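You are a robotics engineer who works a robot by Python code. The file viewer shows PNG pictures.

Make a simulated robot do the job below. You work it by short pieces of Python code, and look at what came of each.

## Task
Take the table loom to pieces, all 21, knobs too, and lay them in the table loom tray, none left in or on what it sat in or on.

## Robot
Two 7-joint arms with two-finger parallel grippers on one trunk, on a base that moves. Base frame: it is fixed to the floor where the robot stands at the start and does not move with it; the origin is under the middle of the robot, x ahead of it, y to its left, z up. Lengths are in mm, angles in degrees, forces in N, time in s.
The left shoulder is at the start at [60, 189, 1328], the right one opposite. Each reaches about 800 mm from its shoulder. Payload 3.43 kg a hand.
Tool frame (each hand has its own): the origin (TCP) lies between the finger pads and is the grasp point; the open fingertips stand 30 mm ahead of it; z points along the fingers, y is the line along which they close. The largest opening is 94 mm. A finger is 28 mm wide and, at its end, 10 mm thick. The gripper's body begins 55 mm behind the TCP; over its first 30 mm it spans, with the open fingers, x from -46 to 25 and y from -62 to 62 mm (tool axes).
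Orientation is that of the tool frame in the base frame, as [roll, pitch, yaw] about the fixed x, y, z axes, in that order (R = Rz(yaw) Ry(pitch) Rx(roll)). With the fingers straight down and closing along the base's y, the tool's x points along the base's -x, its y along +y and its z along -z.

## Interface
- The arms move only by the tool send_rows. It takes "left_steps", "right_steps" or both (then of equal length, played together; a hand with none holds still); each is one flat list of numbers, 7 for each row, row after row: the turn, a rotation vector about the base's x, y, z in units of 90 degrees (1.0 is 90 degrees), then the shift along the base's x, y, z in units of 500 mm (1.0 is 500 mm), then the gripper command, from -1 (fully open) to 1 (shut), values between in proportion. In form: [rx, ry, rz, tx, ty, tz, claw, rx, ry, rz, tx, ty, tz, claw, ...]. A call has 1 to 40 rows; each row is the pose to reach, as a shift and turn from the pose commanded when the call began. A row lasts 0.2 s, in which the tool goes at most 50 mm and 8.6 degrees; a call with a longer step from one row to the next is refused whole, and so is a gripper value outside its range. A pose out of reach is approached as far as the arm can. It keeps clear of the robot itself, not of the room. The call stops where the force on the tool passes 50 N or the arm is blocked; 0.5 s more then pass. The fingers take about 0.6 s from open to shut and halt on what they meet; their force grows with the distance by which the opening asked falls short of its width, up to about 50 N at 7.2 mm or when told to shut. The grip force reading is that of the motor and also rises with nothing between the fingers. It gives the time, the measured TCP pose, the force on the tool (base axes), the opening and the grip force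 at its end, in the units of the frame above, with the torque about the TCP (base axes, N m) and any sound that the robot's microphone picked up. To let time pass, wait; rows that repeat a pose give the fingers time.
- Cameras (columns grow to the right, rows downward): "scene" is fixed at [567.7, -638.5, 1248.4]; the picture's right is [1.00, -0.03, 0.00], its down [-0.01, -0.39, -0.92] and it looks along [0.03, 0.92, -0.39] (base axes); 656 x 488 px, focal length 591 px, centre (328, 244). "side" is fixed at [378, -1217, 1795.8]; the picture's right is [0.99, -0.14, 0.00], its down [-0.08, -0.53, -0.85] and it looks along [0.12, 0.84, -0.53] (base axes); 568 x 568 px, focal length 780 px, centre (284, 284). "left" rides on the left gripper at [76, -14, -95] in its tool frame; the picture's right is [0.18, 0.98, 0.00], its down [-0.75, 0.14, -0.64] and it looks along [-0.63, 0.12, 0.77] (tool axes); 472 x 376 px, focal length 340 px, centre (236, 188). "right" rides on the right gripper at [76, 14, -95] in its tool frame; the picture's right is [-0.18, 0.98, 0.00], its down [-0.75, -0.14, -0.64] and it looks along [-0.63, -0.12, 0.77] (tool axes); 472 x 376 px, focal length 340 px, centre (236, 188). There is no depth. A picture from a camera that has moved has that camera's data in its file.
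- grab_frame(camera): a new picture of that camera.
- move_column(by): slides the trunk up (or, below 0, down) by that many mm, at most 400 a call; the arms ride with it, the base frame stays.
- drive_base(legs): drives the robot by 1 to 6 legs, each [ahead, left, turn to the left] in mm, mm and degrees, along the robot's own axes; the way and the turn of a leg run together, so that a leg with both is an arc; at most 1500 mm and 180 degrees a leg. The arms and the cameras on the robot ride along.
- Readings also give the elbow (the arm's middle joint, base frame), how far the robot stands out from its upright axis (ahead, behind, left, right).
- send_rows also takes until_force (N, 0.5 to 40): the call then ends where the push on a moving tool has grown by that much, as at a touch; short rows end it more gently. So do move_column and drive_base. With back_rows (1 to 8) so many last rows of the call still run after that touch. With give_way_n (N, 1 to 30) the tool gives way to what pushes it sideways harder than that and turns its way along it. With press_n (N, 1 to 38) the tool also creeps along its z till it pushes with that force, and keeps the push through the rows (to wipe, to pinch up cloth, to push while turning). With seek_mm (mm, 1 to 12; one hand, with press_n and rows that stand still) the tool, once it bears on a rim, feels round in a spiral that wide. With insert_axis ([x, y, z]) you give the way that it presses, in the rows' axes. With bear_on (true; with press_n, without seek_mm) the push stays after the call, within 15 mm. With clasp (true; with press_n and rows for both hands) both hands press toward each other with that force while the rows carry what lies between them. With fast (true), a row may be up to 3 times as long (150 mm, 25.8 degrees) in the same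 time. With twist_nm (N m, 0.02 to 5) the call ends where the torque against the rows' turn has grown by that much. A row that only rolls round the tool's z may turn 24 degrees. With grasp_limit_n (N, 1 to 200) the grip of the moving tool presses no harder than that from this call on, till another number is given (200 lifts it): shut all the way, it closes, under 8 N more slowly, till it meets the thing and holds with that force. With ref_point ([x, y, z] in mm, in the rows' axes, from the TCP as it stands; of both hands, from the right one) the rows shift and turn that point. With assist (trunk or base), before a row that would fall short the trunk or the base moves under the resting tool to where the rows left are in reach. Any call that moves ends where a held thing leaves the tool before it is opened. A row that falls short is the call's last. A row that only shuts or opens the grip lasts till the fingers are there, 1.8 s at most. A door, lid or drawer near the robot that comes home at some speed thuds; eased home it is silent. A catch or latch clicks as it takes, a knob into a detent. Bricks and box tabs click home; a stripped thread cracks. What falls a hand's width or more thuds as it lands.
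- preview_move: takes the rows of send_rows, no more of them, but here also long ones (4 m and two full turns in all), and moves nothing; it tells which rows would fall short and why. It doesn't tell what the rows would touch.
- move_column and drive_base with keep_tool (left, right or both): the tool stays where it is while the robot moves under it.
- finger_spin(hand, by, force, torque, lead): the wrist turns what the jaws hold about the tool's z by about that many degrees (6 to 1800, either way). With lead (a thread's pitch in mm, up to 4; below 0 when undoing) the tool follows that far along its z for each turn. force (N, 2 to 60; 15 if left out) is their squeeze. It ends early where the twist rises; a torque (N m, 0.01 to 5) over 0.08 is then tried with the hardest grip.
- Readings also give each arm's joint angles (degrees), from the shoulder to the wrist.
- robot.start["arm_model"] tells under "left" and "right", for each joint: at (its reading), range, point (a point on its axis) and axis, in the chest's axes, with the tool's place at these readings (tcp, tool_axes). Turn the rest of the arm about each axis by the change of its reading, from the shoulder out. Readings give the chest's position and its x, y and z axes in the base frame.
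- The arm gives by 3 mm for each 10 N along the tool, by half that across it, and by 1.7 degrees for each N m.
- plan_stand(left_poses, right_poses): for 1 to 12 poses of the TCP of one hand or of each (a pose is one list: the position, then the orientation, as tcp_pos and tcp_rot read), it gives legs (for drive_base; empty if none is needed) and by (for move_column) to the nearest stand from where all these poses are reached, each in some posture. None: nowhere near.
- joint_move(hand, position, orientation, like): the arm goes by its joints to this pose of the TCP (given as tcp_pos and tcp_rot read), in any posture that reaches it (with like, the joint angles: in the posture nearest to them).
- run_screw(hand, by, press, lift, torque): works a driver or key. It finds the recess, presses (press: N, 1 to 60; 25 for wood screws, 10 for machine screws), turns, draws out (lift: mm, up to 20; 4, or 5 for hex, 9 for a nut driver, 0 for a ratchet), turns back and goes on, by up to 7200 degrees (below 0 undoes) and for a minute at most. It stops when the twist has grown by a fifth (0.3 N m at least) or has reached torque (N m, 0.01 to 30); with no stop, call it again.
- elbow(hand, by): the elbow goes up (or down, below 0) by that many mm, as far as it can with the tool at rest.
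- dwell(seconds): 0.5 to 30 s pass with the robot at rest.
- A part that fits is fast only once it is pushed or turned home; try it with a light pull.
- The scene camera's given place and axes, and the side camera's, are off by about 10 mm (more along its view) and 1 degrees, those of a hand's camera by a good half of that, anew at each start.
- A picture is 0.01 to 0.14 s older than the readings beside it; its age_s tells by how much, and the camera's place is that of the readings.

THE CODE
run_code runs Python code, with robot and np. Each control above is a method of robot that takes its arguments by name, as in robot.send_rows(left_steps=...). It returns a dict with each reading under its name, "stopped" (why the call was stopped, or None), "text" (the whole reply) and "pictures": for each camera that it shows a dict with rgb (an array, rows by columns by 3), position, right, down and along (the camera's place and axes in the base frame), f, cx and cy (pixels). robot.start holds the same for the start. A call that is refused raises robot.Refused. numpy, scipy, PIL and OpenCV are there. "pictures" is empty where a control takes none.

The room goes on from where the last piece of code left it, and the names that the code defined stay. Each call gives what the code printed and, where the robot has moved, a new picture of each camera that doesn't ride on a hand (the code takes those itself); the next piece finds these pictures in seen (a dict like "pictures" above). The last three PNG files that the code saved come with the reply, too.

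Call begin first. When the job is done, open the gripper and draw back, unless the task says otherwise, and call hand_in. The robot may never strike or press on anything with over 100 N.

Request:
begin()

```text
The code runs in /workdir/runs/start0.
time_s: 0.0
left_tcp_pos: [369.5, 370.5, 1075.9]
left_tcp_rot: [-179.9, -0.1, 180.0]
left_contact_force: [0.3, 0.5, 0.1]
left_torque: [-0.01, -0.02, 0.02]
left_gripper_width: 94.0
left_grasp_force: 0.0
left_joint angles: [30.2, 31.3, 24.1, 104.7, 0.0, 19.9, -30.2]
left_elbow: [260.3, 306.8, 1527.3]
right_tcp_pos: [349.9, -26.6, 1157.2]
right_tcp_rot: [-180.0, -0.1, -179.9]
right_contact_force: [0.2, 0.7, -0.2]
right_torque: [-0.04, -0.07, 0.0]
right_gripper_width: 94.2
right_grasp_force: 0.1
right_joint angles: [-29.2, 17.2, 20.4, 114.3, 0.0, 28.1, 29.2]
right_elbow: [210.5, -102.8, 1584.2]
trunk travel left (down, up): [-900.0, 90.0]
robot x, y, heading: [-2.1, 0.4, 0.1]
stands out: [424.0, 230.0, 432.0, 277.0]
chest position: [1.6, 0.9, 1326.8]
chest axes: [[1.0, 0.0, -0.0014], [0.0, 1.0, -0.0011], [0.0014, 0.0011, 1.0]]
at 0 s; pictures: scene, side
```

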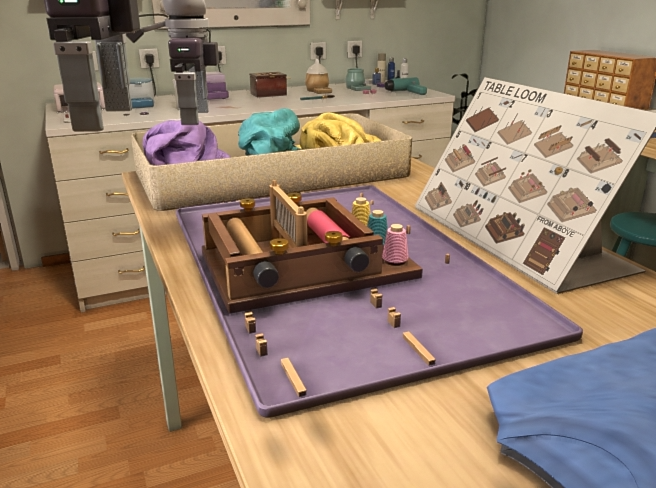

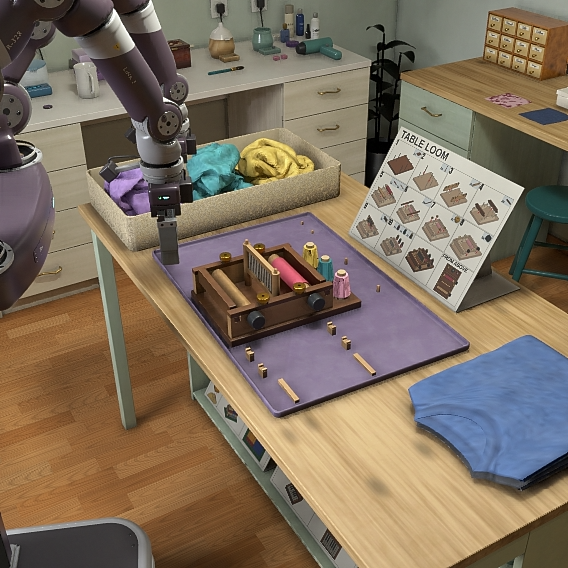

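```python
from PIL import Image
import json
def show(k,v,d=0):
    if isinstance(v,dict):
        print(' '*d+str(k))
        for kk,vv in v.items(): show(kk,vv,d+2)
    elif isinstance(v,np.ndarray) and v.size>30: print(' '*d+str(k),v.shape)
    else: print(' '*d+str(k),v)
show('start',robot.start)
for c in ['left','right']:
    r=robot.grab_frame(camera=c)
    p=r['pictures'][c]
    Image.fromarray(p['rgb']).resize((944,752),Image.LANCZOS).save(f'{c}.png')
print(r['text'])
p=robot.start['pictures']['scene']
Image.fromarray(p['rgb']).crop((170,60,656,430)).resize((486*3,370*3),Image.LANCZOS).save('sc.png')
```

```text
start
  stopped None
  text time_s: 0.0
left_tcp_pos: [369.5, 370.5, 1075.9]
left_tcp_rot: [-179.9, -0.1, 180.0]
left_contact_force: [0.3, 0.5, 0.1]
left_torque: [-0.01, -0.02, 0.02]
left_gripper_width: 94.0
left_grasp_force: 0.0
left_joint angles: [30.2, 31.3, 24.1, 104.7, 0.0, 19.9, -30.2]
left_elbow: [260.3, 306.8, 1527.3]
right_tcp_pos: [349.9, -26.6, 1157.2]
right_tcp_rot: [-180.0, -0.1, -179.9]
right_contact_force: [0.2, 0.7, -0.2]
right_torque: [-0.04, -0.07, 0.0]
right_gripper_width: 94.2
right_grasp_force: 0.1
right_joint angles: [-29.2, 17.2, 20.4, 114.3, 0.0, 28.1, 29.2]
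right_elbow: [210.5, -102.8, 1584.2]
trunk travel left (down, up): [-900.0, 90.0]
robot x, y, heading: [-2.1, 0.4, 0.1]
stands out: [424.0, 230.0, 432.0, 277.0]
chest position: [1.6, 0.9, 1326.8]
chest axes: [[1.0, 0.0, -0.0014], [0.0, 1.0, -0.0011], [0.0014, 0.0011, 1.0]]
  time_s 0.0
  left_tcp_pos [369.5, 370.5, 1075.9]
  left_tcp_rot [-179.9, -0.1, 180.0]
  left_contact_force [0.3, 0.5, 0.1]
  left_torque [-0.01, -0.02, 0.02]
  left_gripper_width 94.0
  left_grasp_force 0.0
  left_joint angles [30.2, 31.3, 24.1, 104.7, 0.0, 19.9, -30.2]
  left_elbow [260.3, 306.8, 1527.3]
  right_tcp_pos [349.9, -26.6, 1157.2]
  right_tcp_rot [-180.0, -0.1, -179.9]
  right_contact_force [0.2, 0.7, -0.2]
  right_torque [-0.04, -0.07, 0.0]
  right_gripper_width 94.2
  right_grasp_force 0.1
  right_joint angles [-29.2, 17.2, 20.4, 114.3, 0.0, 28.1, 29.2]
  right_elbow [210.5, -102.8, 1584.2]
  trunk travel left (down, up) [-900.0, 90.0]
  robot x, y, heading [-2.1, 0.4, 0.1]
  stands out [424.0, 230.0, 432.0, 277.0]
  chest position [1.6, 0.9, 1326.8]
  chest axes [[1.0, 0.0, -0.0014], [0.0, 1.0, -0.0011], [0.0014, 0.0011, 1.0]]
  pictures
    scene
      position [ 567.7 -638.5 1248.4]
      right [ 0.9996 -0.0271  0.    ]
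      down [-0.0105 -0.388  -0.9216]
      along [ 0.025   0.9212 -0.3882]
      f 590.7
      cx 328.0
      cy 244.0
      age_s 0.037
      rgb (488, 656, 3)
    right
      position [ 273.   -12.7 1251.3]
      right [ 1.846e-01  9.828e-01 -3.000e-04]
      down [ 0.7545 -0.1415  0.6409]
      along [ 0.6298 -0.1186 -0.7676]
      f 340.5
      cx 236.0
      cy 188.0
      age_s 0.045
      rgb (376, 472, 3)
    left
      position [ 293.6  354.9 1170.4]
      right [-0.1837  0.983  -0.002 ]
      down [0.7534 0.1421 0.642 ]
      along [ 0.6313  0.1165 -0.7667]
      f 340.5
      cx 236.0
      cy 188.0
      age_s 0.02
      rgb (376, 472, 3)
    side
      position [  378.  -1217.   1795.8]
      right [ 0.9896 -0.144   0.    ]
      down [-0.0767 -0.527  -0.8464]
      along [ 0.1219  0.8376 -0.5326]
      f 780.3
      cx 284.0
      cy 284.0
      age_s 0.034
      rgb (568, 568, 3)
  arm_model
    left
      at [30.22, 31.33, 24.11, 104.65, 0.01, 19.88, -30.24]
      range [[-129.0, 129.0], [-18.0, 155.0], [-26.0, 95.0], [2.0, 147.0], [-164.0, 164.0], [-115.0, 55.0], [-172.0, 172.0]]
      point [[58.3, 187.5, -99.3], [58.2, 187.4, 0.7], [129.3, 228.8, 136.4], [259.2, 304.5, 198.2], [312.9, 335.8, 128.8], [367.3, 367.5, -44.1], [367.4, 367.6, -114.1]]
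      axis [[-0.0014, -0.0011, 1.0], [-0.5033, 0.8641, 0.0002], [-0.5033, 0.8641, 0.0002], [-0.5033, 0.8641, 0.0002], [-0.2956, -0.1724, 0.9396], [-0.5035, 0.864, 0.0001], [-0.0019, -0.0012, 1.0]]
      slides [False, False, False, False, False, False, False]
      tcp [367.7, 367.8, -249.1]
      tool_axes [[-1.0, 0.0001, -0.0019], [0.0001, 1.0, 0.0012], [0.0019, 0.0012, -1.0]]
    right
      at [-29.18, 17.16, 20.37, 114.33, -0.02, 28.11, 29.19]
      range [[-129.0, 129.0], [-18.0, 155.0], [-26.0, 95.0], [2.0, 147.0], [-164.0, 164.0], [-115.0, 55.0], [-172.0, 172.0]]
      point [[58.3, -190.1, -99.7], [58.2, -190.2, 0.3], [98.9, -167.6, 152.1], [207.2, -107.1, 257.0], [269.6, -72.2, 197.2], [345.6, -29.8, 35.1], [345.7, -29.7, -34.9]]
      axis [[0.0014, 0.0011, -1.0], [-0.4875, 0.8731, 0.0003], [-0.4875, 0.8731, 0.0003], [-0.4875, 0.8731, 0.0003], [0.413, 0.2308, -0.881], [-0.4878, 0.873, 0.0001], [0.0018, 0.0011, -1.0]]
      slides [False, False, False, False, False, False, False]
      tcp [345.9, -29.5, -169.9]
      tool_axes [[-1.0, 0.0, -0.0018], [0.0, 1.0, 0.0011], [0.0018, 0.0011, -1.0]]
taken
at 0 s; pictures: left.png, right.png, sc.png
```

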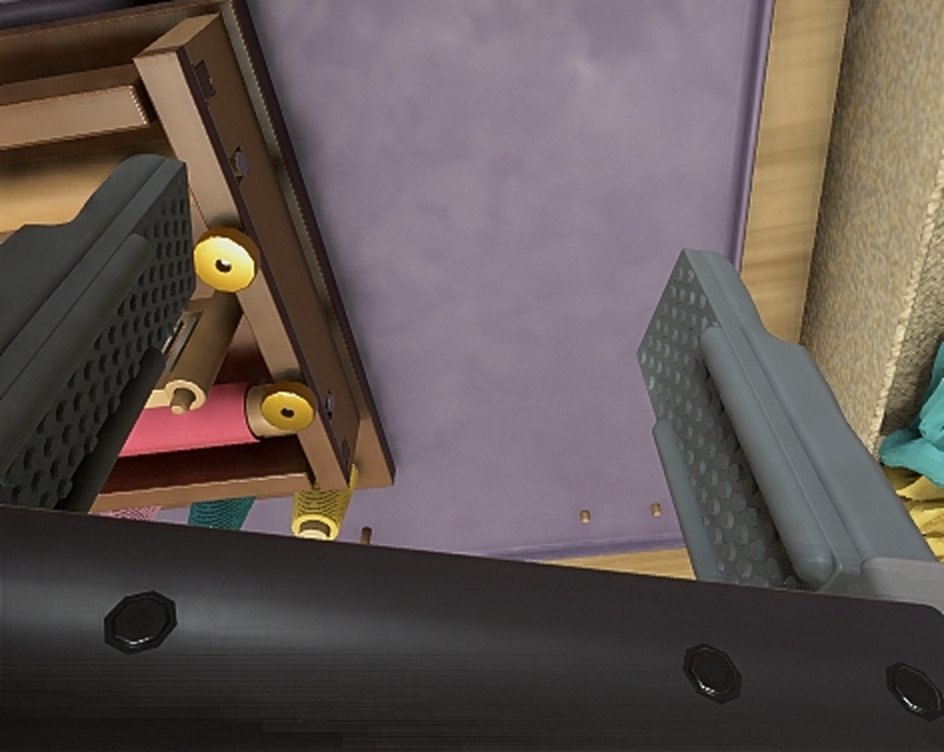

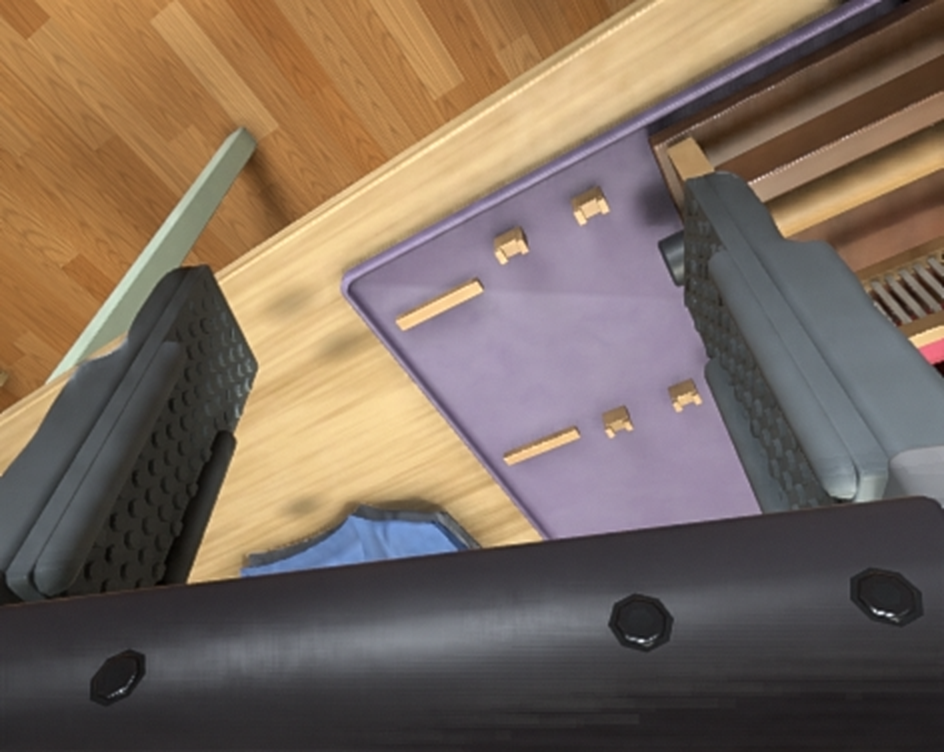

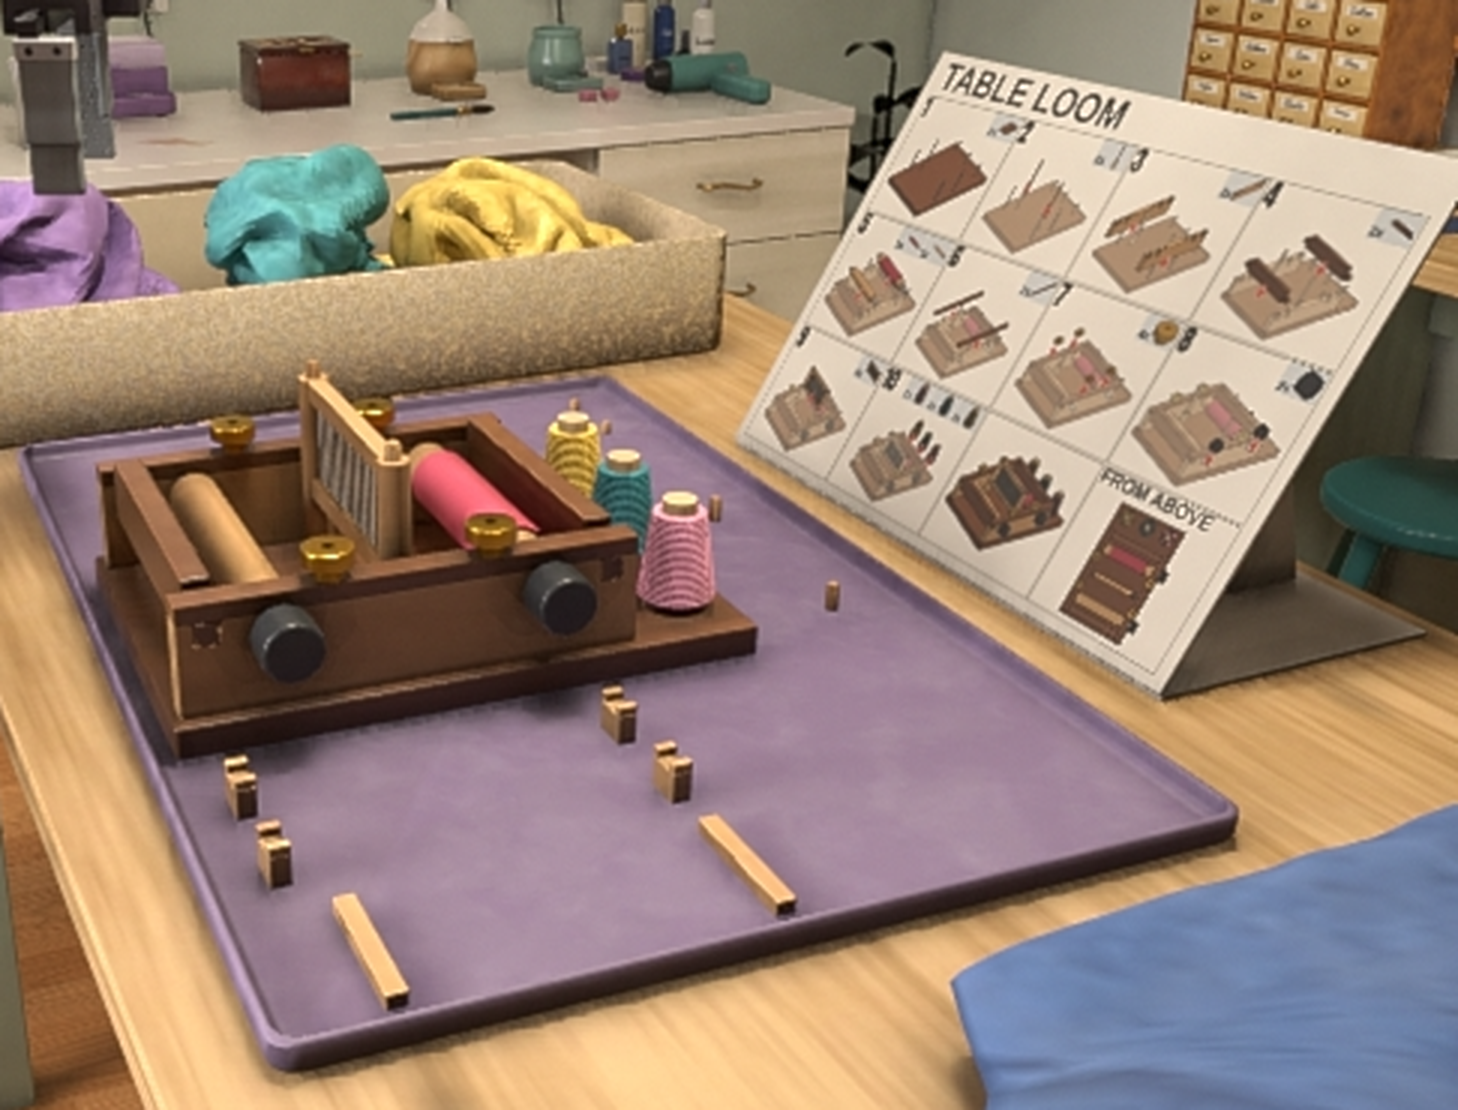

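```python
from scipy.spatial.transform import Rotation as Rot, Slerp
import cv2, time
from PIL import ImageDraw
np.set_printoptions(precision=1,suppress=True,linewidth=150)
def ray(p,u,v):
    d=np.array(p['along'])+np.array(p['right'])*(u-p['cx'])/p['f']+np.array(p['down'])*(v-p['cy'])/p['f']
    return np.array(p['position'],float),d/np.linalg.norm(d)
def tri(*obs):
    A=np.zeros((3,3));b=np.zeros(3);rs=[]
    for p,u,v in obs:
        o,d=ray(p,u,v);M=np.eye(3)-np.outer(d,d);A+=M;b+=M@o;rs.append((o,M))
    x=np.linalg.solve(A,b)
    return x,np.array([np.linalg.norm(M@(x-o)) for o,M in rs])
def onz(p,u,v,z):
    o,d=ray(p,u,v);return o+d*(z-o[2])/d[2]
def proj(p,X):
    X=np.array(X,float)-np.array(p['position']);z=X@np.array(p['along'])
    return np.stack([p['cx']+p['f']*(X@np.array(p['right']))/z,p['cy']+p['f']*(X@np.array(p['down']))/z],-1)
S0=robot.start['pictures']['scene'];D0=robot.start['pictures']['side']
pts={'tray NR':((263,412),(277,414)),'tray FR':((582,333),(469,345)),'tray NL':((177,210),(153,251)),'tray FL':((372,186),(309,213)),
'nut1':((279,243),(264,297)),'nut2':((333,236),(300,286)),'nut3':((247,202),(225,256)),'nut4':((294,196),(259,246)),
'knob1':((267,275),(258,321)),'knob2':((358,260),(319,302)),'pink':((396,227),(341,272)),'sheetTL':((484,78),(402,121)),'sheetBL':((416,207),(349,233)),'sheetBR':((557,293),(456,312))}
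for k,(a,b) in pts.items(): print(k,*tri((S0,*a),(D0,*b)))
Image.fromarray(D0['rgb']).crop((130,100,530,430)).resize((1600,1320),Image.LANCZOS).save('sc.png')
```

```text
tray NR [ 516.7 -187.6  880.5] [6.2 6.2]
tray FR [941.7  37.8 820.5] [13.2 13.2]
tray NL [302.9 446.5 863.5] [3. 3.]
tray FL [696.5 551.2 879.9] [4.1 4.1]
nut1 [524.1  62.2 955.5] [0.4 0.4]
nut2 [597.4  88.9 955.5] [3.8 3.8]
nut3 [463.  251.  946.5] [0.9 0.9]
nut4 [538.6 278.2 948.3] [1.5 1.5]
knob1 [508.7  25.9 926.2] [1.5 1.5]
knob2 [629.3  53.9 936.3] [4.8 4.8]
pink [692.3 150.2 943.4] [5.8 5.8]
sheetTL [ 937.5  619.6 1090.1] [10.5 10.5]
sheetBL [777.6 454.4 866.6] [7.4 7.4]
sheetBR [947.9 143.8 829.1] [12.6 12.6]
at 0 s; pictures: sc.png
```

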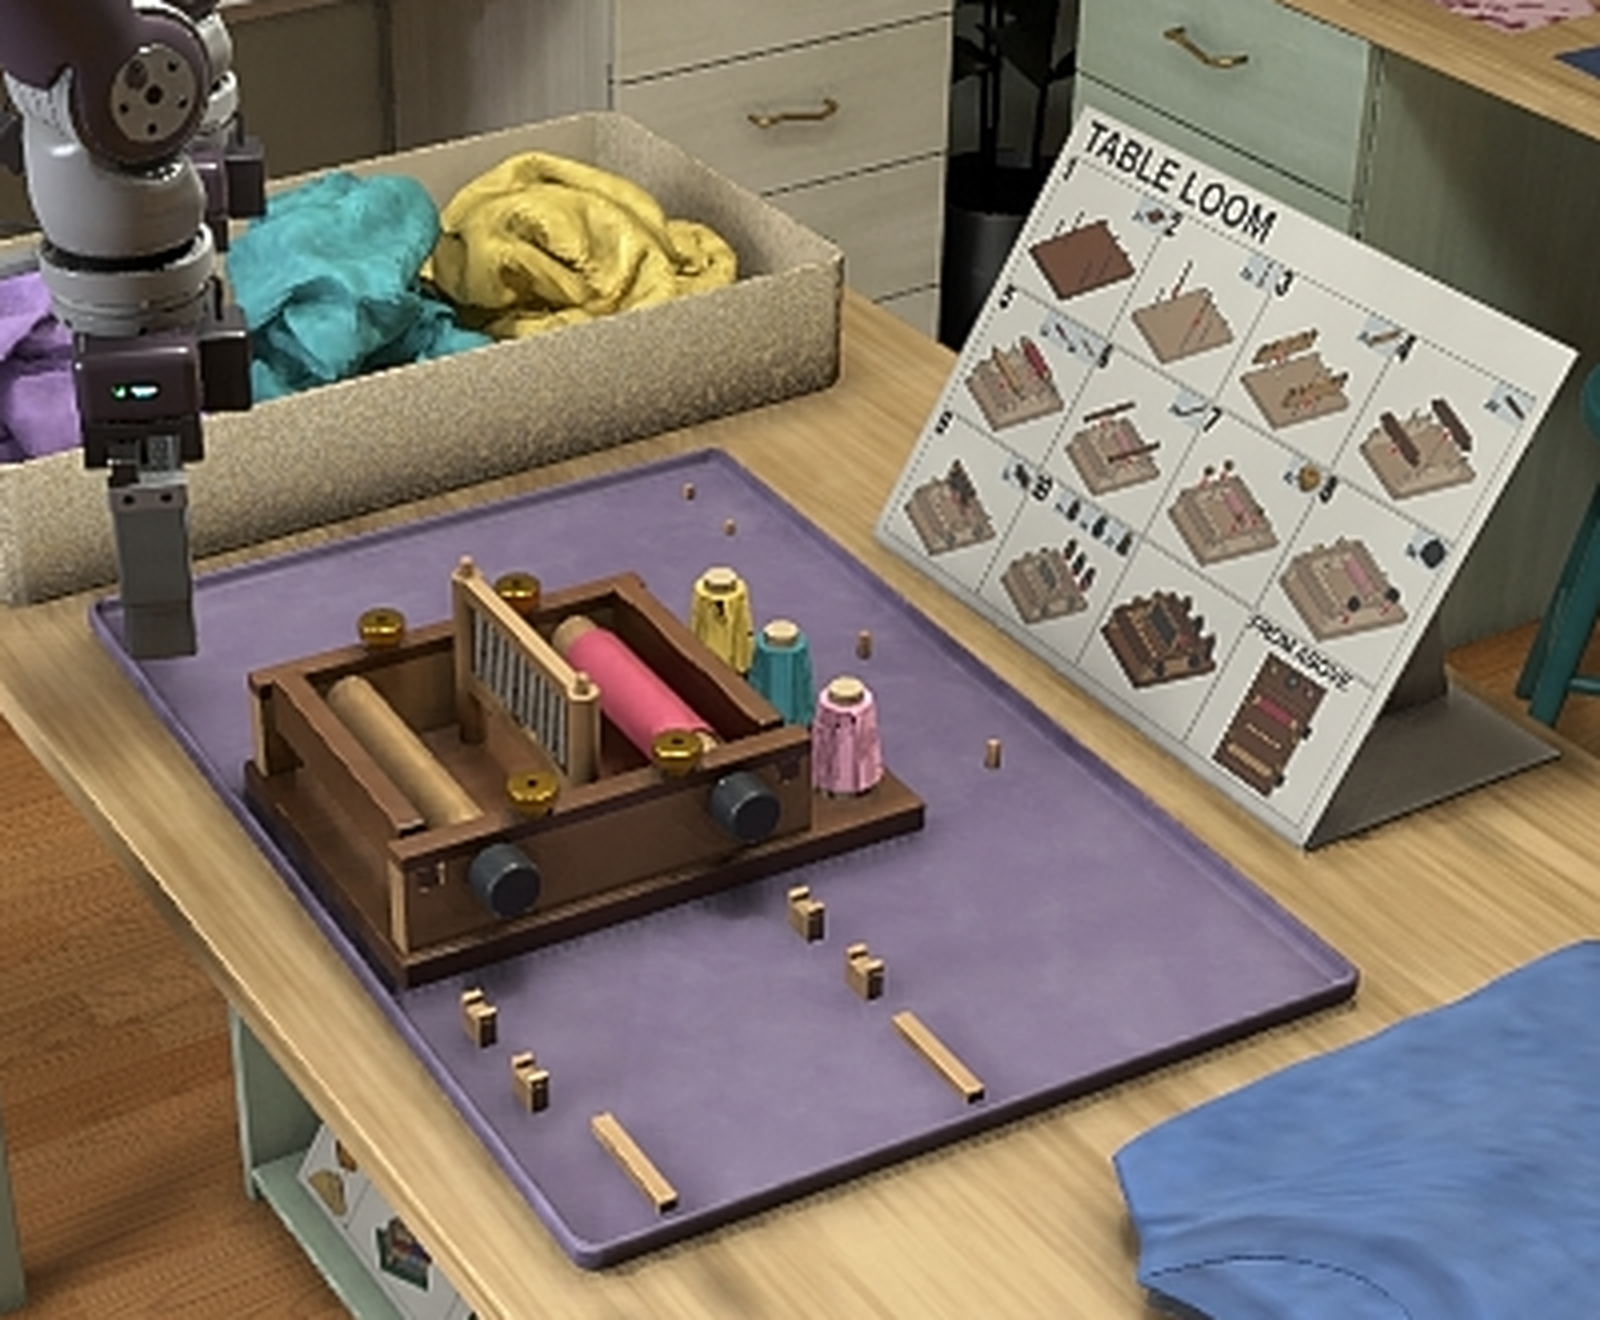

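```python
for z in (0,150,300): print('base corner',z,onz(D0,150,535,z),onz(D0,135,517,z))
print('leg',onz(D0,129,428,0),onz(S0,173,430,0))
for z in (850,865): print('edge',z,onz(S0,122,173,z),onz(S0,243,487,z),onz(D0,80,207,z),onz(D0,360,567,z))
ST={'last':robot.start}
CMD={}
GR={'left':-1.0,'right':-1.0}
def Rof(rpy): return Rot.from_euler('xyz',rpy,degrees=True)
def meas(h):
    r=ST['last'];return np.array(r[h+'_tcp_pos'],float),Rof(r[h+'_tcp_rot'])
def sync(h=None):
    for k in ([h] if h else ['left','right']): CMD[k]=meas(k)
sync()
def brief(r,h=None):
    for k in ([h] if h else ['left','right']):
        print(k,'pos',r[k+'_tcp_pos'],'rot',r[k+'_tcp_rot'],'F',r[k+'_contact_force'],'T',r[k+'_torque'],'w',r[k+'_gripper_width'],'gf',r[k+'_grasp_force'])
    ex=[l for l in r['text'].split('\n') if not l.startswith(('left_','right_','time_s','trunk travel','robot x','stands out','chest '))]
    print('   t',r.get('time_s'),'stopped:',r['stopped'],'|',' '.join(ex))
print(robot.preview_move(left_steps=[0,0,0,0.6,0,0.1,-1])['text'])
```

```text
base corner 0 [215.8 328.8   0. ] [172.3 401.3   0. ]
base corner 150 [229.3 199.7 150. ] [189.5 266.2 150. ]
base corner 300 [242.9  70.6 300. ] [206.6 131.  300. ]
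leg [146.4 787.8   0. ] [124.9 845.    0. ]
edge 850 [104.8 764.9 850. ] [ 503.8 -241.1  850. ] [105.8 735.9 850. ] [ 592.6 -504.5  850. ]
edge 865 [122.2 712.1 865. ] [ 506.2 -256.   865. ] [110.1 704.9 865. ] [ 589.2 -515.8  865. ]
left hand would fall short: row 1 (row 1: joint 6 at its end (1 is at the shoulder); short by 102.0 mm and 0.0 degrees; no clear posture reaches the last pose from here; it does with the base 200.0 mm ahead and 0.0 to the left; it does with the tool turned by [21.0, -21.0, 0.0] degrees about the base axes; with assist the robot looks for a place from which the rows are in reach)
at 0 s; pictures: scene, side
```

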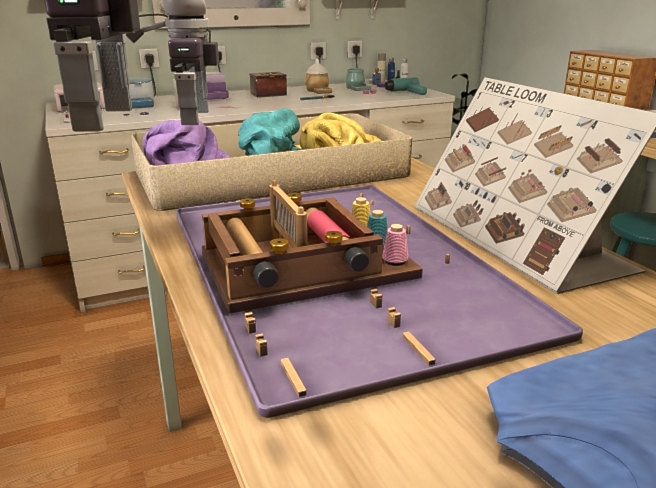

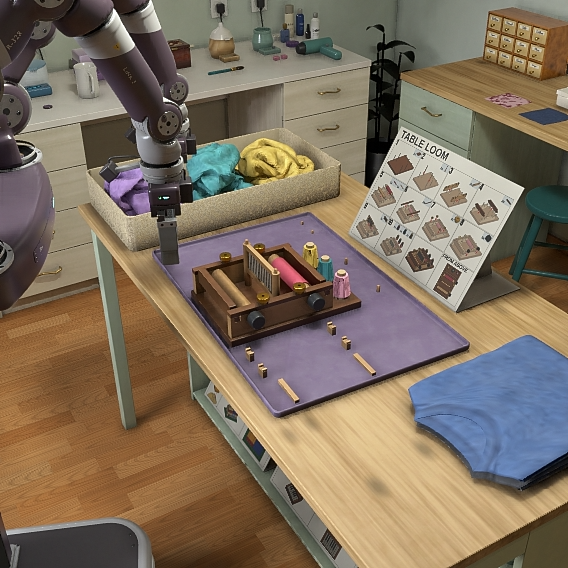

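```python
r=robot.move_column(by=60);ST['last']=r;brief(r)
r=robot.drive_base(legs=[[0,0,21.5],[70,0,0]]);ST['last']=r;print(r['text']);sync()
```

```text
left pos [371.9, 370.4, 1134.8] rot [-179.9, -0.1, 180.0] F [-0.5, 0.3, 0.2] T [0.02, -0.01, 0.03] w 94.0 gf 0.1
right pos [349.2, -26.2, 1216.1] rot [-180.0, -0.1, -179.9] F [-0.4, 0.4, -0.4] T [-0.04, 0.02, 0.01] w 94.2 gf 0.0
   t 1.3 stopped: None | 
time_s: 4.0
left_tcp_pos: [276.0, 507.9, 1135.8]
left_tcp_rot: [-179.9, -0.3, -158.3]
left_contact_force: [0.2, -0.9, 0.2]
left_torque: [0.01, 0.03, 0.0]
left_gripper_width: 94.0
left_grasp_force: 0.1
left_joint angles: [30.2, 31.5, 24.0, 104.6, 0.0, 20.0, -30.2]
left_elbow: [196.0, 407.3, 1584.1]
right_tcp_pos: [403.7, 130.3, 1215.2]
right_tcp_rot: [-180.0, -0.2, -158.5]
right_contact_force: [0.5, -0.2, 0.7]
right_torque: [0.0, -0.02, 0.01]
right_gripper_width: 94.2
right_grasp_force: 0.0
right_joint angles: [-29.1, 17.4, 20.1, 114.3, 0.0, 28.3, 29.2]
right_elbow: [302.2, 5.7, 1644.5]
trunk travel left (down, up): [-960.0, 30.0]
robot x, y, heading: [64.8, 26.7, 21.6]
stands out: [428.0, 262.0, 432.0, 276.0]
chest position: [70.9, 30.1, 1388.1]
chest axes: [[0.9295, 0.3688, -0.0045], [-0.3688, 0.9295, -0.0013], [0.0037, 0.0028, 1.0]]
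at 4 s; pictures: scene, side
```

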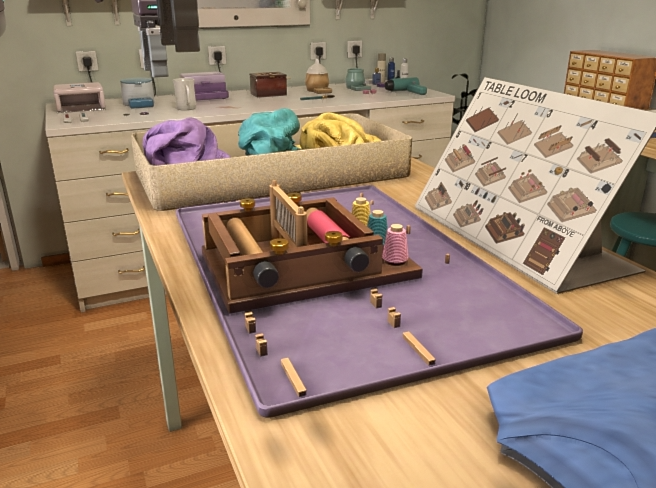

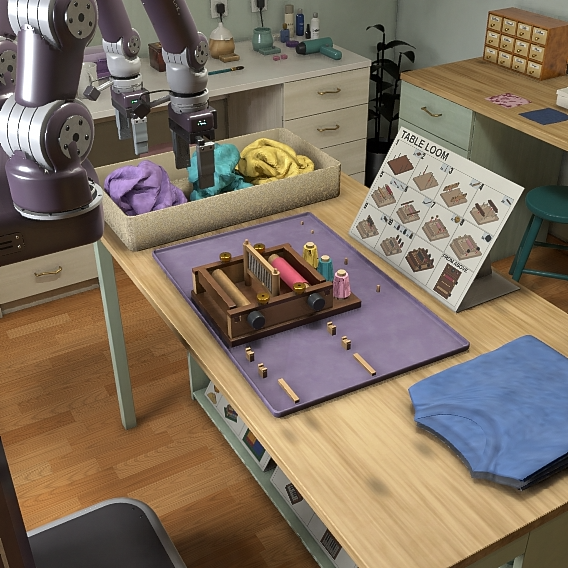

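```python
TH=21.5
RT=Rot.from_euler('z',TH,degrees=True)
DOWN=Rof([180,0,180])
def ori(yaw=0,pitch=0,roll=0):
    # pitch>0: fingers lean toward +u (before yaw); roll>0: fingers lean toward +v (before yaw)
    return Rot.from_euler('z',yaw,degrees=True)*Rot.from_euler('y',-pitch,degrees=True)*Rot.from_euler('x',roll,degrees=True)*DOWN
def measT(h):
    p,R=meas(h);return RT.inv().apply(p),RT.inv()*R
def cmdT(h):
    p,R=CMD[h];return RT.inv().apply(p),RT.inv()*R
def picT(p):
    q=dict(p)
    for k in ('position','right','down','along'): q[k]=RT.inv().apply(np.array(p[k],float))
    return q
def claw(w): return float(np.clip(1-2*w/94.0,-1,1))
def rep(r,h):
    p,R=measT(h);F=RT.inv().apply(r[h+'_contact_force']);T=RT.inv().apply(r[h+'_torque'])
    e=(R*DOWN.inv()).as_euler('xyz',degrees=True)
    ex=[l for l in r['text'].split('\n') if not l.startswith(('left_','right_','time_s','trunk travel','robot x','stands out','chest '))]
    print(h[0].upper(),p,'rpy',e,'F',F,'T',[round(float(t),2) for t in T],'w',r[h+'_gripper_width'],'gf',r[h+'_grasp_force'],'t',r['time_s'],('STOP:'+str(r['stopped'])) if r['stopped'] else '',' '.join(ex))
def mkrows(h,wps,step=40,dstep=7.5):
    p0,R0=CMD[h];pp,Rp=p0,R0;g=GR[h];rows=[];poses=[]
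    for wp in wps:
        p,R,w=(list(wp)+[None,None])[:3]
        p=pp if p is None else RT.apply(np.array(p,float));R=Rp if R is None else RT*R
        if w is not None: g=claw(w)
        dr=(R*Rp.inv()).as_rotvec()
        n=max(1,int(np.ceil(np.linalg.norm(p-pp)/step-1e-9)),int(np.ceil(np.degrees(np.linalg.norm(dr))/dstep-1e-9)))
        for i in range(1,n+1):
            pi=pp+(p-pp)*i/n;Ri=Rot.from_rotvec(dr*i/n)*Rp
            poses.append((pi,Ri,g))
        pp,Rp=p,R
    return poses
def flat(h,poses):
    p0,R0=CMD[h];o=[]
    for p,R,g in poses: o+=list((R*R0.inv()).as_rotvec()/(np.pi/2))+list((p-p0)/500)+[g]
    return [float(x) for x in o]
def path(h,wps,step=40,dstep=7.5,quiet=False,**kw):
    poses=mkrows(h,wps,step,dstep)
    while poses:
        # keep each call's turn under 170 deg and 40 rows
        n=0
        while n<min(40,len(poses)) and (poses[n][1]*CMD[h][1].inv()).magnitude()<2.9: n+=1
        ch,poses=poses[:n],poses[n:]
        r=robot.send_rows(**{h+'_steps':flat(h,ch)},**kw);ST['last']=r;GR[h]=ch[-1][2]
        CMD[h]=(ch[-1][0],ch[-1][1])
        err=np.linalg.norm(meas(h)[0]-CMD[h][0])
        if r['stopped'] or err>12 or any(k in kw for k in ('press_n','give_way_n')):
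            sync(h);poses=[]
            if quiet and not r['stopped']: print('far from aim',err)
    if not quiet or r['stopped']: rep(r,h)
    return r
def go(h,p=None,R=None,w=None,**kw): return path(h,[(p,R,w)],**kw)
def rel(h,d,**kw): return go(h,cmdT(h)[0]+np.array(d,float),**kw)
def prev(h,wps):
    poses=mkrows(h,wps,100,20)
    print(robot.preview_move(**{h+'_steps':flat(h,poses)})['text'])
PICS={}
def snap(c,name=None,s=2,save=True,rot=False):
    r=robot.grab_frame(camera=c);p=picT(r['pictures'][c]);name=name or c;PICS[name]=p
    if save:
        im=Image.fromarray(p['rgb']);im=im.resize((im.width*s,im.height*s),Image.LANCZOS)
        if rot: im=im.rotate(180)
        im.save(name+'.png')
    return p
def crop(p,box,s,name='crop',marks=None,grid=0):
    im=Image.fromarray(p['rgb']).crop(box);im=im.resize((im.width*s,im.height*s),Image.BICUBIC);d=ImageDraw.Draw(im)
    if grid:
        for x in range(-(-box[0]//grid)*grid,box[2],grid): d.line([((x-box[0])*s,0),((x-box[0])*s,8)],fill=(0,255,0));d.text(((x-box[0])*s+2,8),str(x),fill=(0,255,0))
        for y in range(-(-box[1]//grid)*grid,box[3],grid): d.line([(0,(y-box[1])*s),(8,(y-box[1])*s)],fill=(0,255,0));d.text((10,(y-box[1])*s-4),str(y),fill=(0,255,0))
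    if marks is not None:
        for X in marks:
            u,v=proj(p,X);u=(u-box[0])*s;v=(v-box[1])*s
            d.line([(u-5,v),(u+5,v)],fill=(0,255,255));d.line([(u,v-5),(u,v+5)],fill=(0,255,255))
    im.save(name+'.png')
S0T=picT(S0);D0T=picT(D0)
for k,(a,b) in pts.items(): print(k,*tri((S0T,*a),(D0T,*b)))
print(measT('left')[0],measT('right')[0])
prev('left',[((780,60,1200),ori(0,15))])
```

```text
tray NR [ 412.  -363.9  880.5] [6.2 6.2]
tray FR [ 890.1 -310.   820.5] [13.2 13.2]
tray NL [445.5 304.4 863.5] [3. 3.]
tray FL [850.  257.6 879.9] [4.1 4.1]
nut1 [ 510.4 -134.2  955.5] [0.4 0.4]
nut2 [ 588.4 -136.2  955.5] [3.8 3.8]
nut3 [522.8  63.8 946.5] [0.9 0.9]
nut4 [603.1  61.5 948.3] [1.5 1.5]
knob1 [ 482.8 -162.3  926.2] [1.5 1.5]
knob2 [ 605.3 -180.5  936.3] [4.8 4.8]
pink [ 699.2 -114.   943.4] [5.8 5.8]
sheetTL [1099.4  232.9 1090.1] [10.5 10.5]
sheetBL [890.  137.8 866.6] [7.4 7.4]
sheetBR [ 934.6 -213.6  829.1] [12.6 12.6]
[ 442.9  371.4 1135.8] [ 423.4  -26.7 1215.2]
left hand would fall short: row 5 (row 5: joint 6 at its end (1 is at the shoulder); short by 39.0 mm and 1.0 degrees; no clear posture reaches the last pose from here; it does with the base 100.0 mm ahead and 0.0 to the left; it does with the tool turned by [11.0, -28.0, 0.0] degrees about the base axes; with assist the robot looks for a place from which the rows are in reach)
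at 4 s; pictures: scene, side
```

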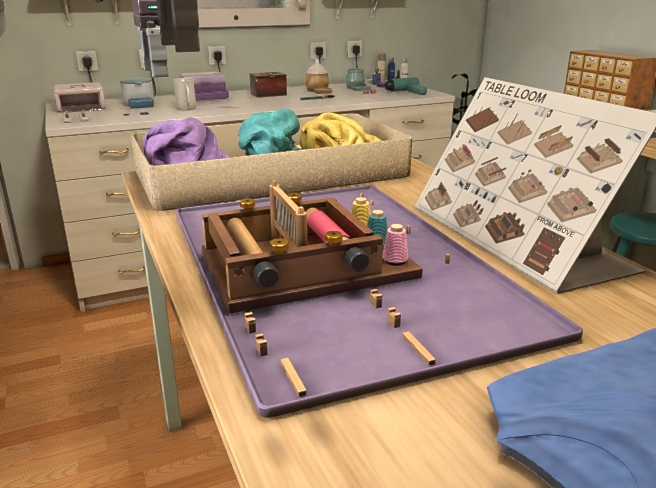

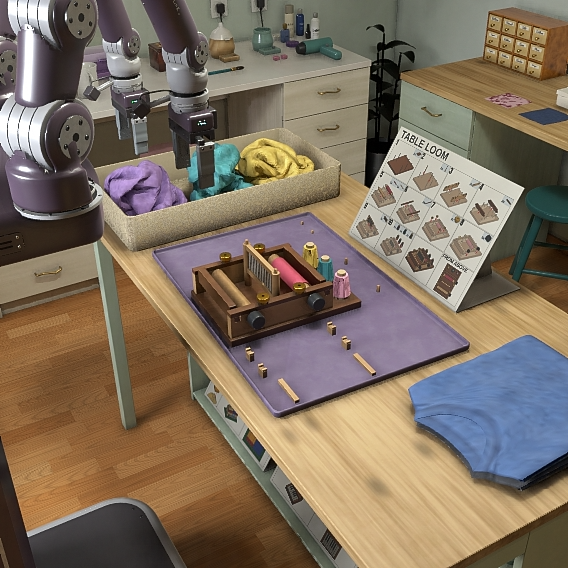

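```python
go('right',(450,-280,1150),ori(0))
prev('left',[((600,150,1150),ori(0,20)),((830,0,1110),ori(-8,32))])
```

```text
R [ 445.7 -281.  1152.3] rpy [-0.1  0.1  0.2] F [ 0.7 -0.1  0.1] T [-0.0, -0.03, 0.0] w 94.2 gf 0.0 t 6.5  right joints allow a turn about the tool's z of: [180.0, -150.0]
left hand would fall short: row 6 (row 6: the arm is stretched; short by 35.0 mm and 2.0 degrees; no clear posture reaches the last pose from here; it does with the base 100.0 mm ahead and 0.0 to the left; with assist the robot looks for a place from which the rows are in reach)
at 7 s; pictures: scene, side
```

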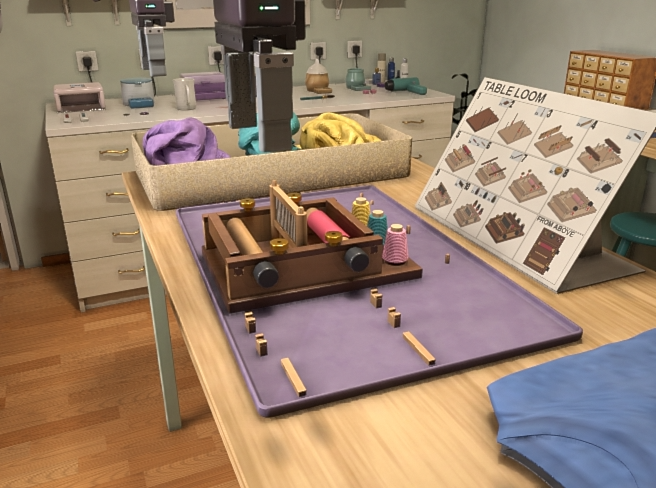

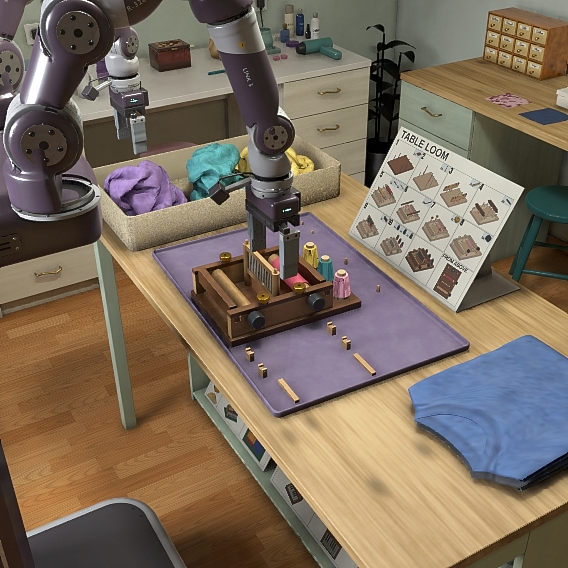

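```python
D1=picT(seen['side'])
for z in (0,100,200,300,400,500): print(z,'shelf',onz(D1,194,398,z),onz(D1,340,567,z),'base',onz(D1,147,506,z),onz(D1,190,567,z))
print('leg',onz(D1,129,428,0))
Image.fromarray(D1['rgb']).crop((0,300,568,568)).resize((568*2,268*2),Image.LANCZOS).save('sc.png')
go('left',(620,200,1150),ori(-10,20))
go('left',(790,40,1120),ori(-10,35))
p=snap('left',s=3,rot=True)
```

```text
0 shelf [676.4 711.4   0. ] [ 732.9 -134.3   -0. ] base [353.2 332.1  -0. ] [376.   69.9   0. ]
100 shelf [633.4 601.  100. ] [ 686.9 -197.6  100. ] base [328.3 242.8 100. ] [349.8  -4.8 100. ]
200 shelf [590.5 490.6 200. ] [ 640.8 -260.9  200. ] base [303.4 153.5 200. ] [323.6 -79.4 200. ]
300 shelf [547.6 380.3 300. ] [ 594.7 -324.2  300. ] base [278.5  64.3 300. ] [ 297.5 -154.1  300. ]
400 shelf [504.7 269.9 400. ] [ 548.7 -387.5  400. ] base [253.5 -25.  400. ] [ 271.3 -228.7  400. ]
500 shelf [461.8 159.5 500. ] [ 502.6 -450.8  500. ] base [ 228.6 -114.2  500. ] [ 245.1 -303.4  500. ]
leg [424.9 679.3   0. ]
L [ 619.2  198.1 1151.1] rpy [  0.  -19.7 -10. ] F [ 0.4  0.1 -0.5] T [-0.03, 0.01, 0.0] w 94.0 gf 0.1 t 8.5  left joints allow a turn about the tool's z of: [150.0, -210.0]
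L [ 787.4   37.9 1121.4] rpy [  0.2 -35.3 -10.4] F [-0.4 -0.4 -1. ] T [0.0, 0.0, -0.04] w 94.0 gf 0.1 t 11.0  left joints allow a turn about the tool's z of: [180.0, -160.0]
at 11 s; pictures: scene, side, sc.png, left.png
```

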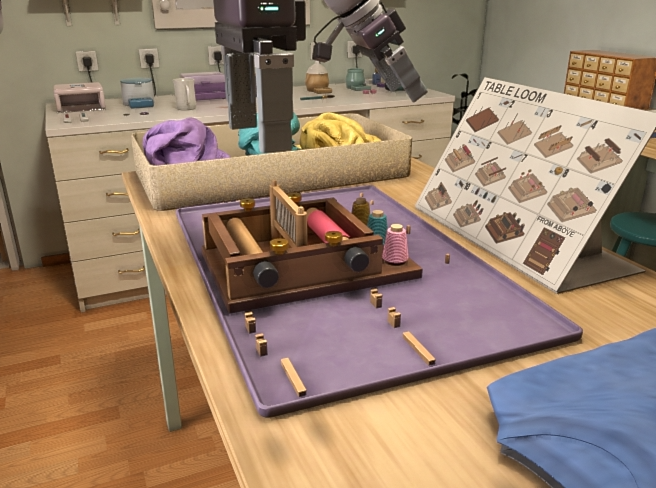

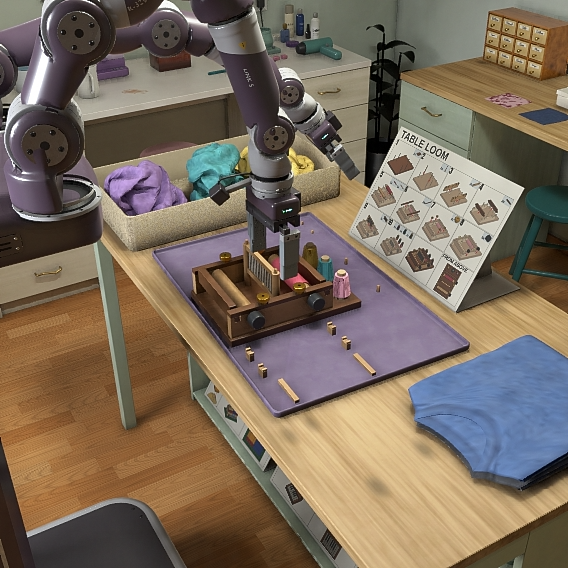

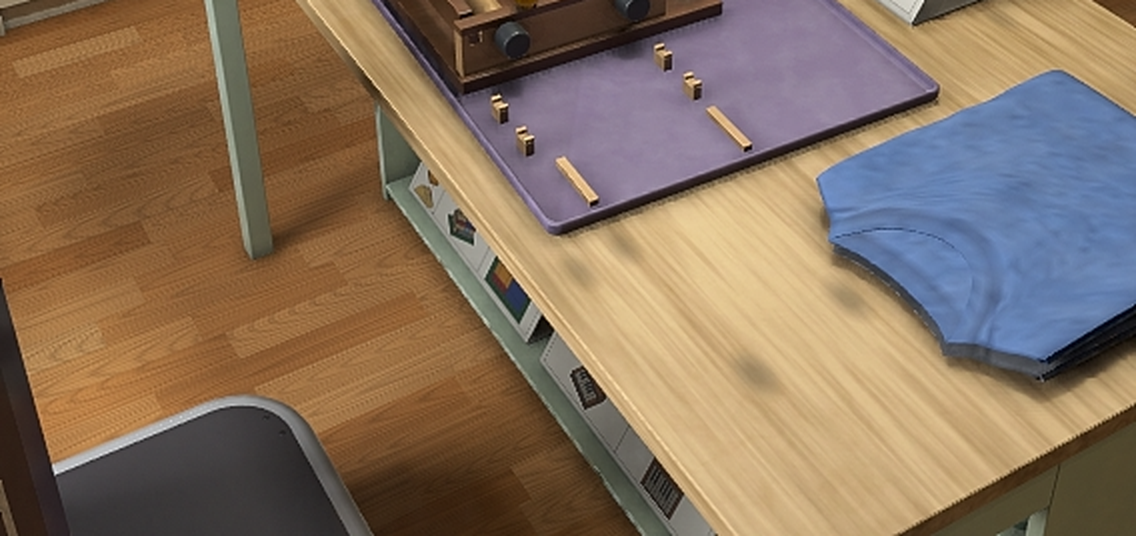

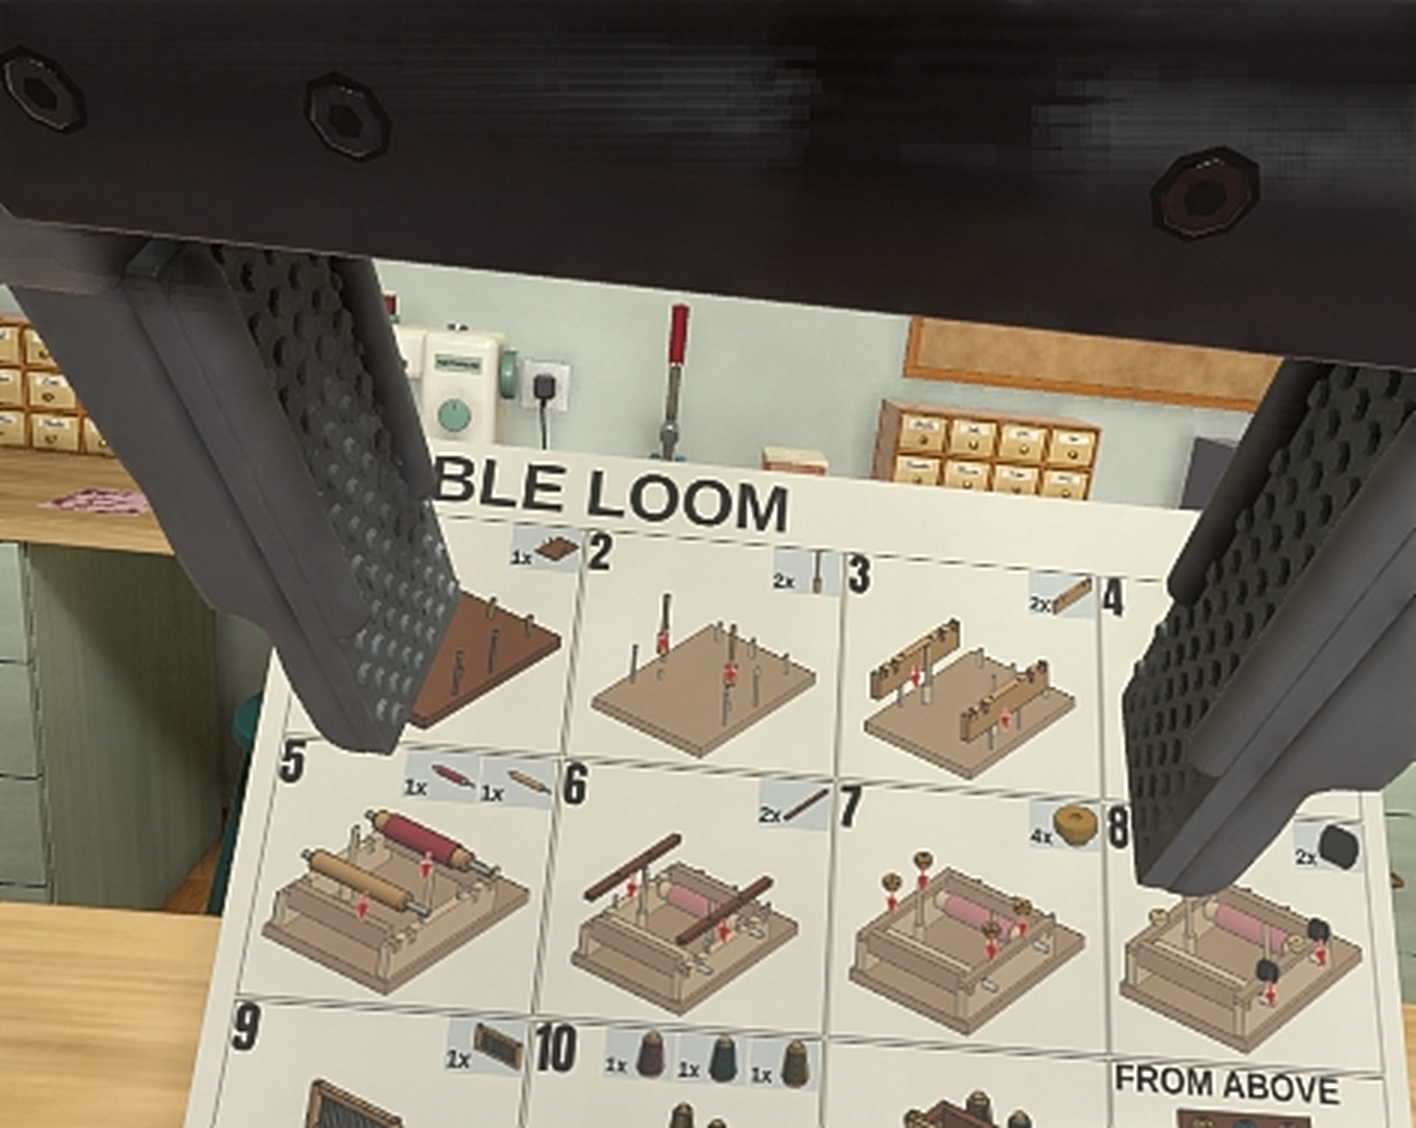

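```python
r=robot.drive_base(legs=[[80,0,0]]);ST['last']=r;sync();rep(r,'left');print(r['robot x, y, heading'],r['chest position'])
go('left',(880,40,1080),ori(-10,22))
p=snap('left','a',s=3,rot=True)
go('left',(860,-60,1060),ori(-10,22))
p=snap('left','b',s=3,rot=True)
```

```text
L [ 868.9   37.7 1119.5] rpy [  0.2 -35.3 -10.5] F [ 0.2 -0.1 -0.9] T [0.0, 0.01, 0.0] w 94.0 gf 0.0 t 12.7  
[139.3, 53.8, 21.6] [144.5, 56.7, 1387.3]
L [ 874.5   37.9 1096. ] rpy [ -0.2 -27.4 -10. ] F [-0.4 -0.7  0.9] T [0.0, 0.03, -0.01] w 94.0 gf 0.1 t 13.7  left hand out of reach, approached as far as the arm can: row 2 (row 2: the arm is stretched; short by 17.0 mm and 5.0 degrees) left joints allow a turn about the tool's z of: [170.0, -160.0]
L [ 873.    37.1 1096.5] rpy [ -0.2 -27.4 -10. ] F [-0.1 -0.6 -0.1] T [-0.04, -0.01, 0.01] w 94.0 gf 0.0 t 14.4  left hand out of reach, approached as far as the arm can: row 1 (row 1: the arm is stretched; short by 31.0 mm and 2.0 degrees) left joints allow a turn about the tool's z of: [170.0, -160.0]
at 14 s; pictures: scene, side, a.png, b.png
```

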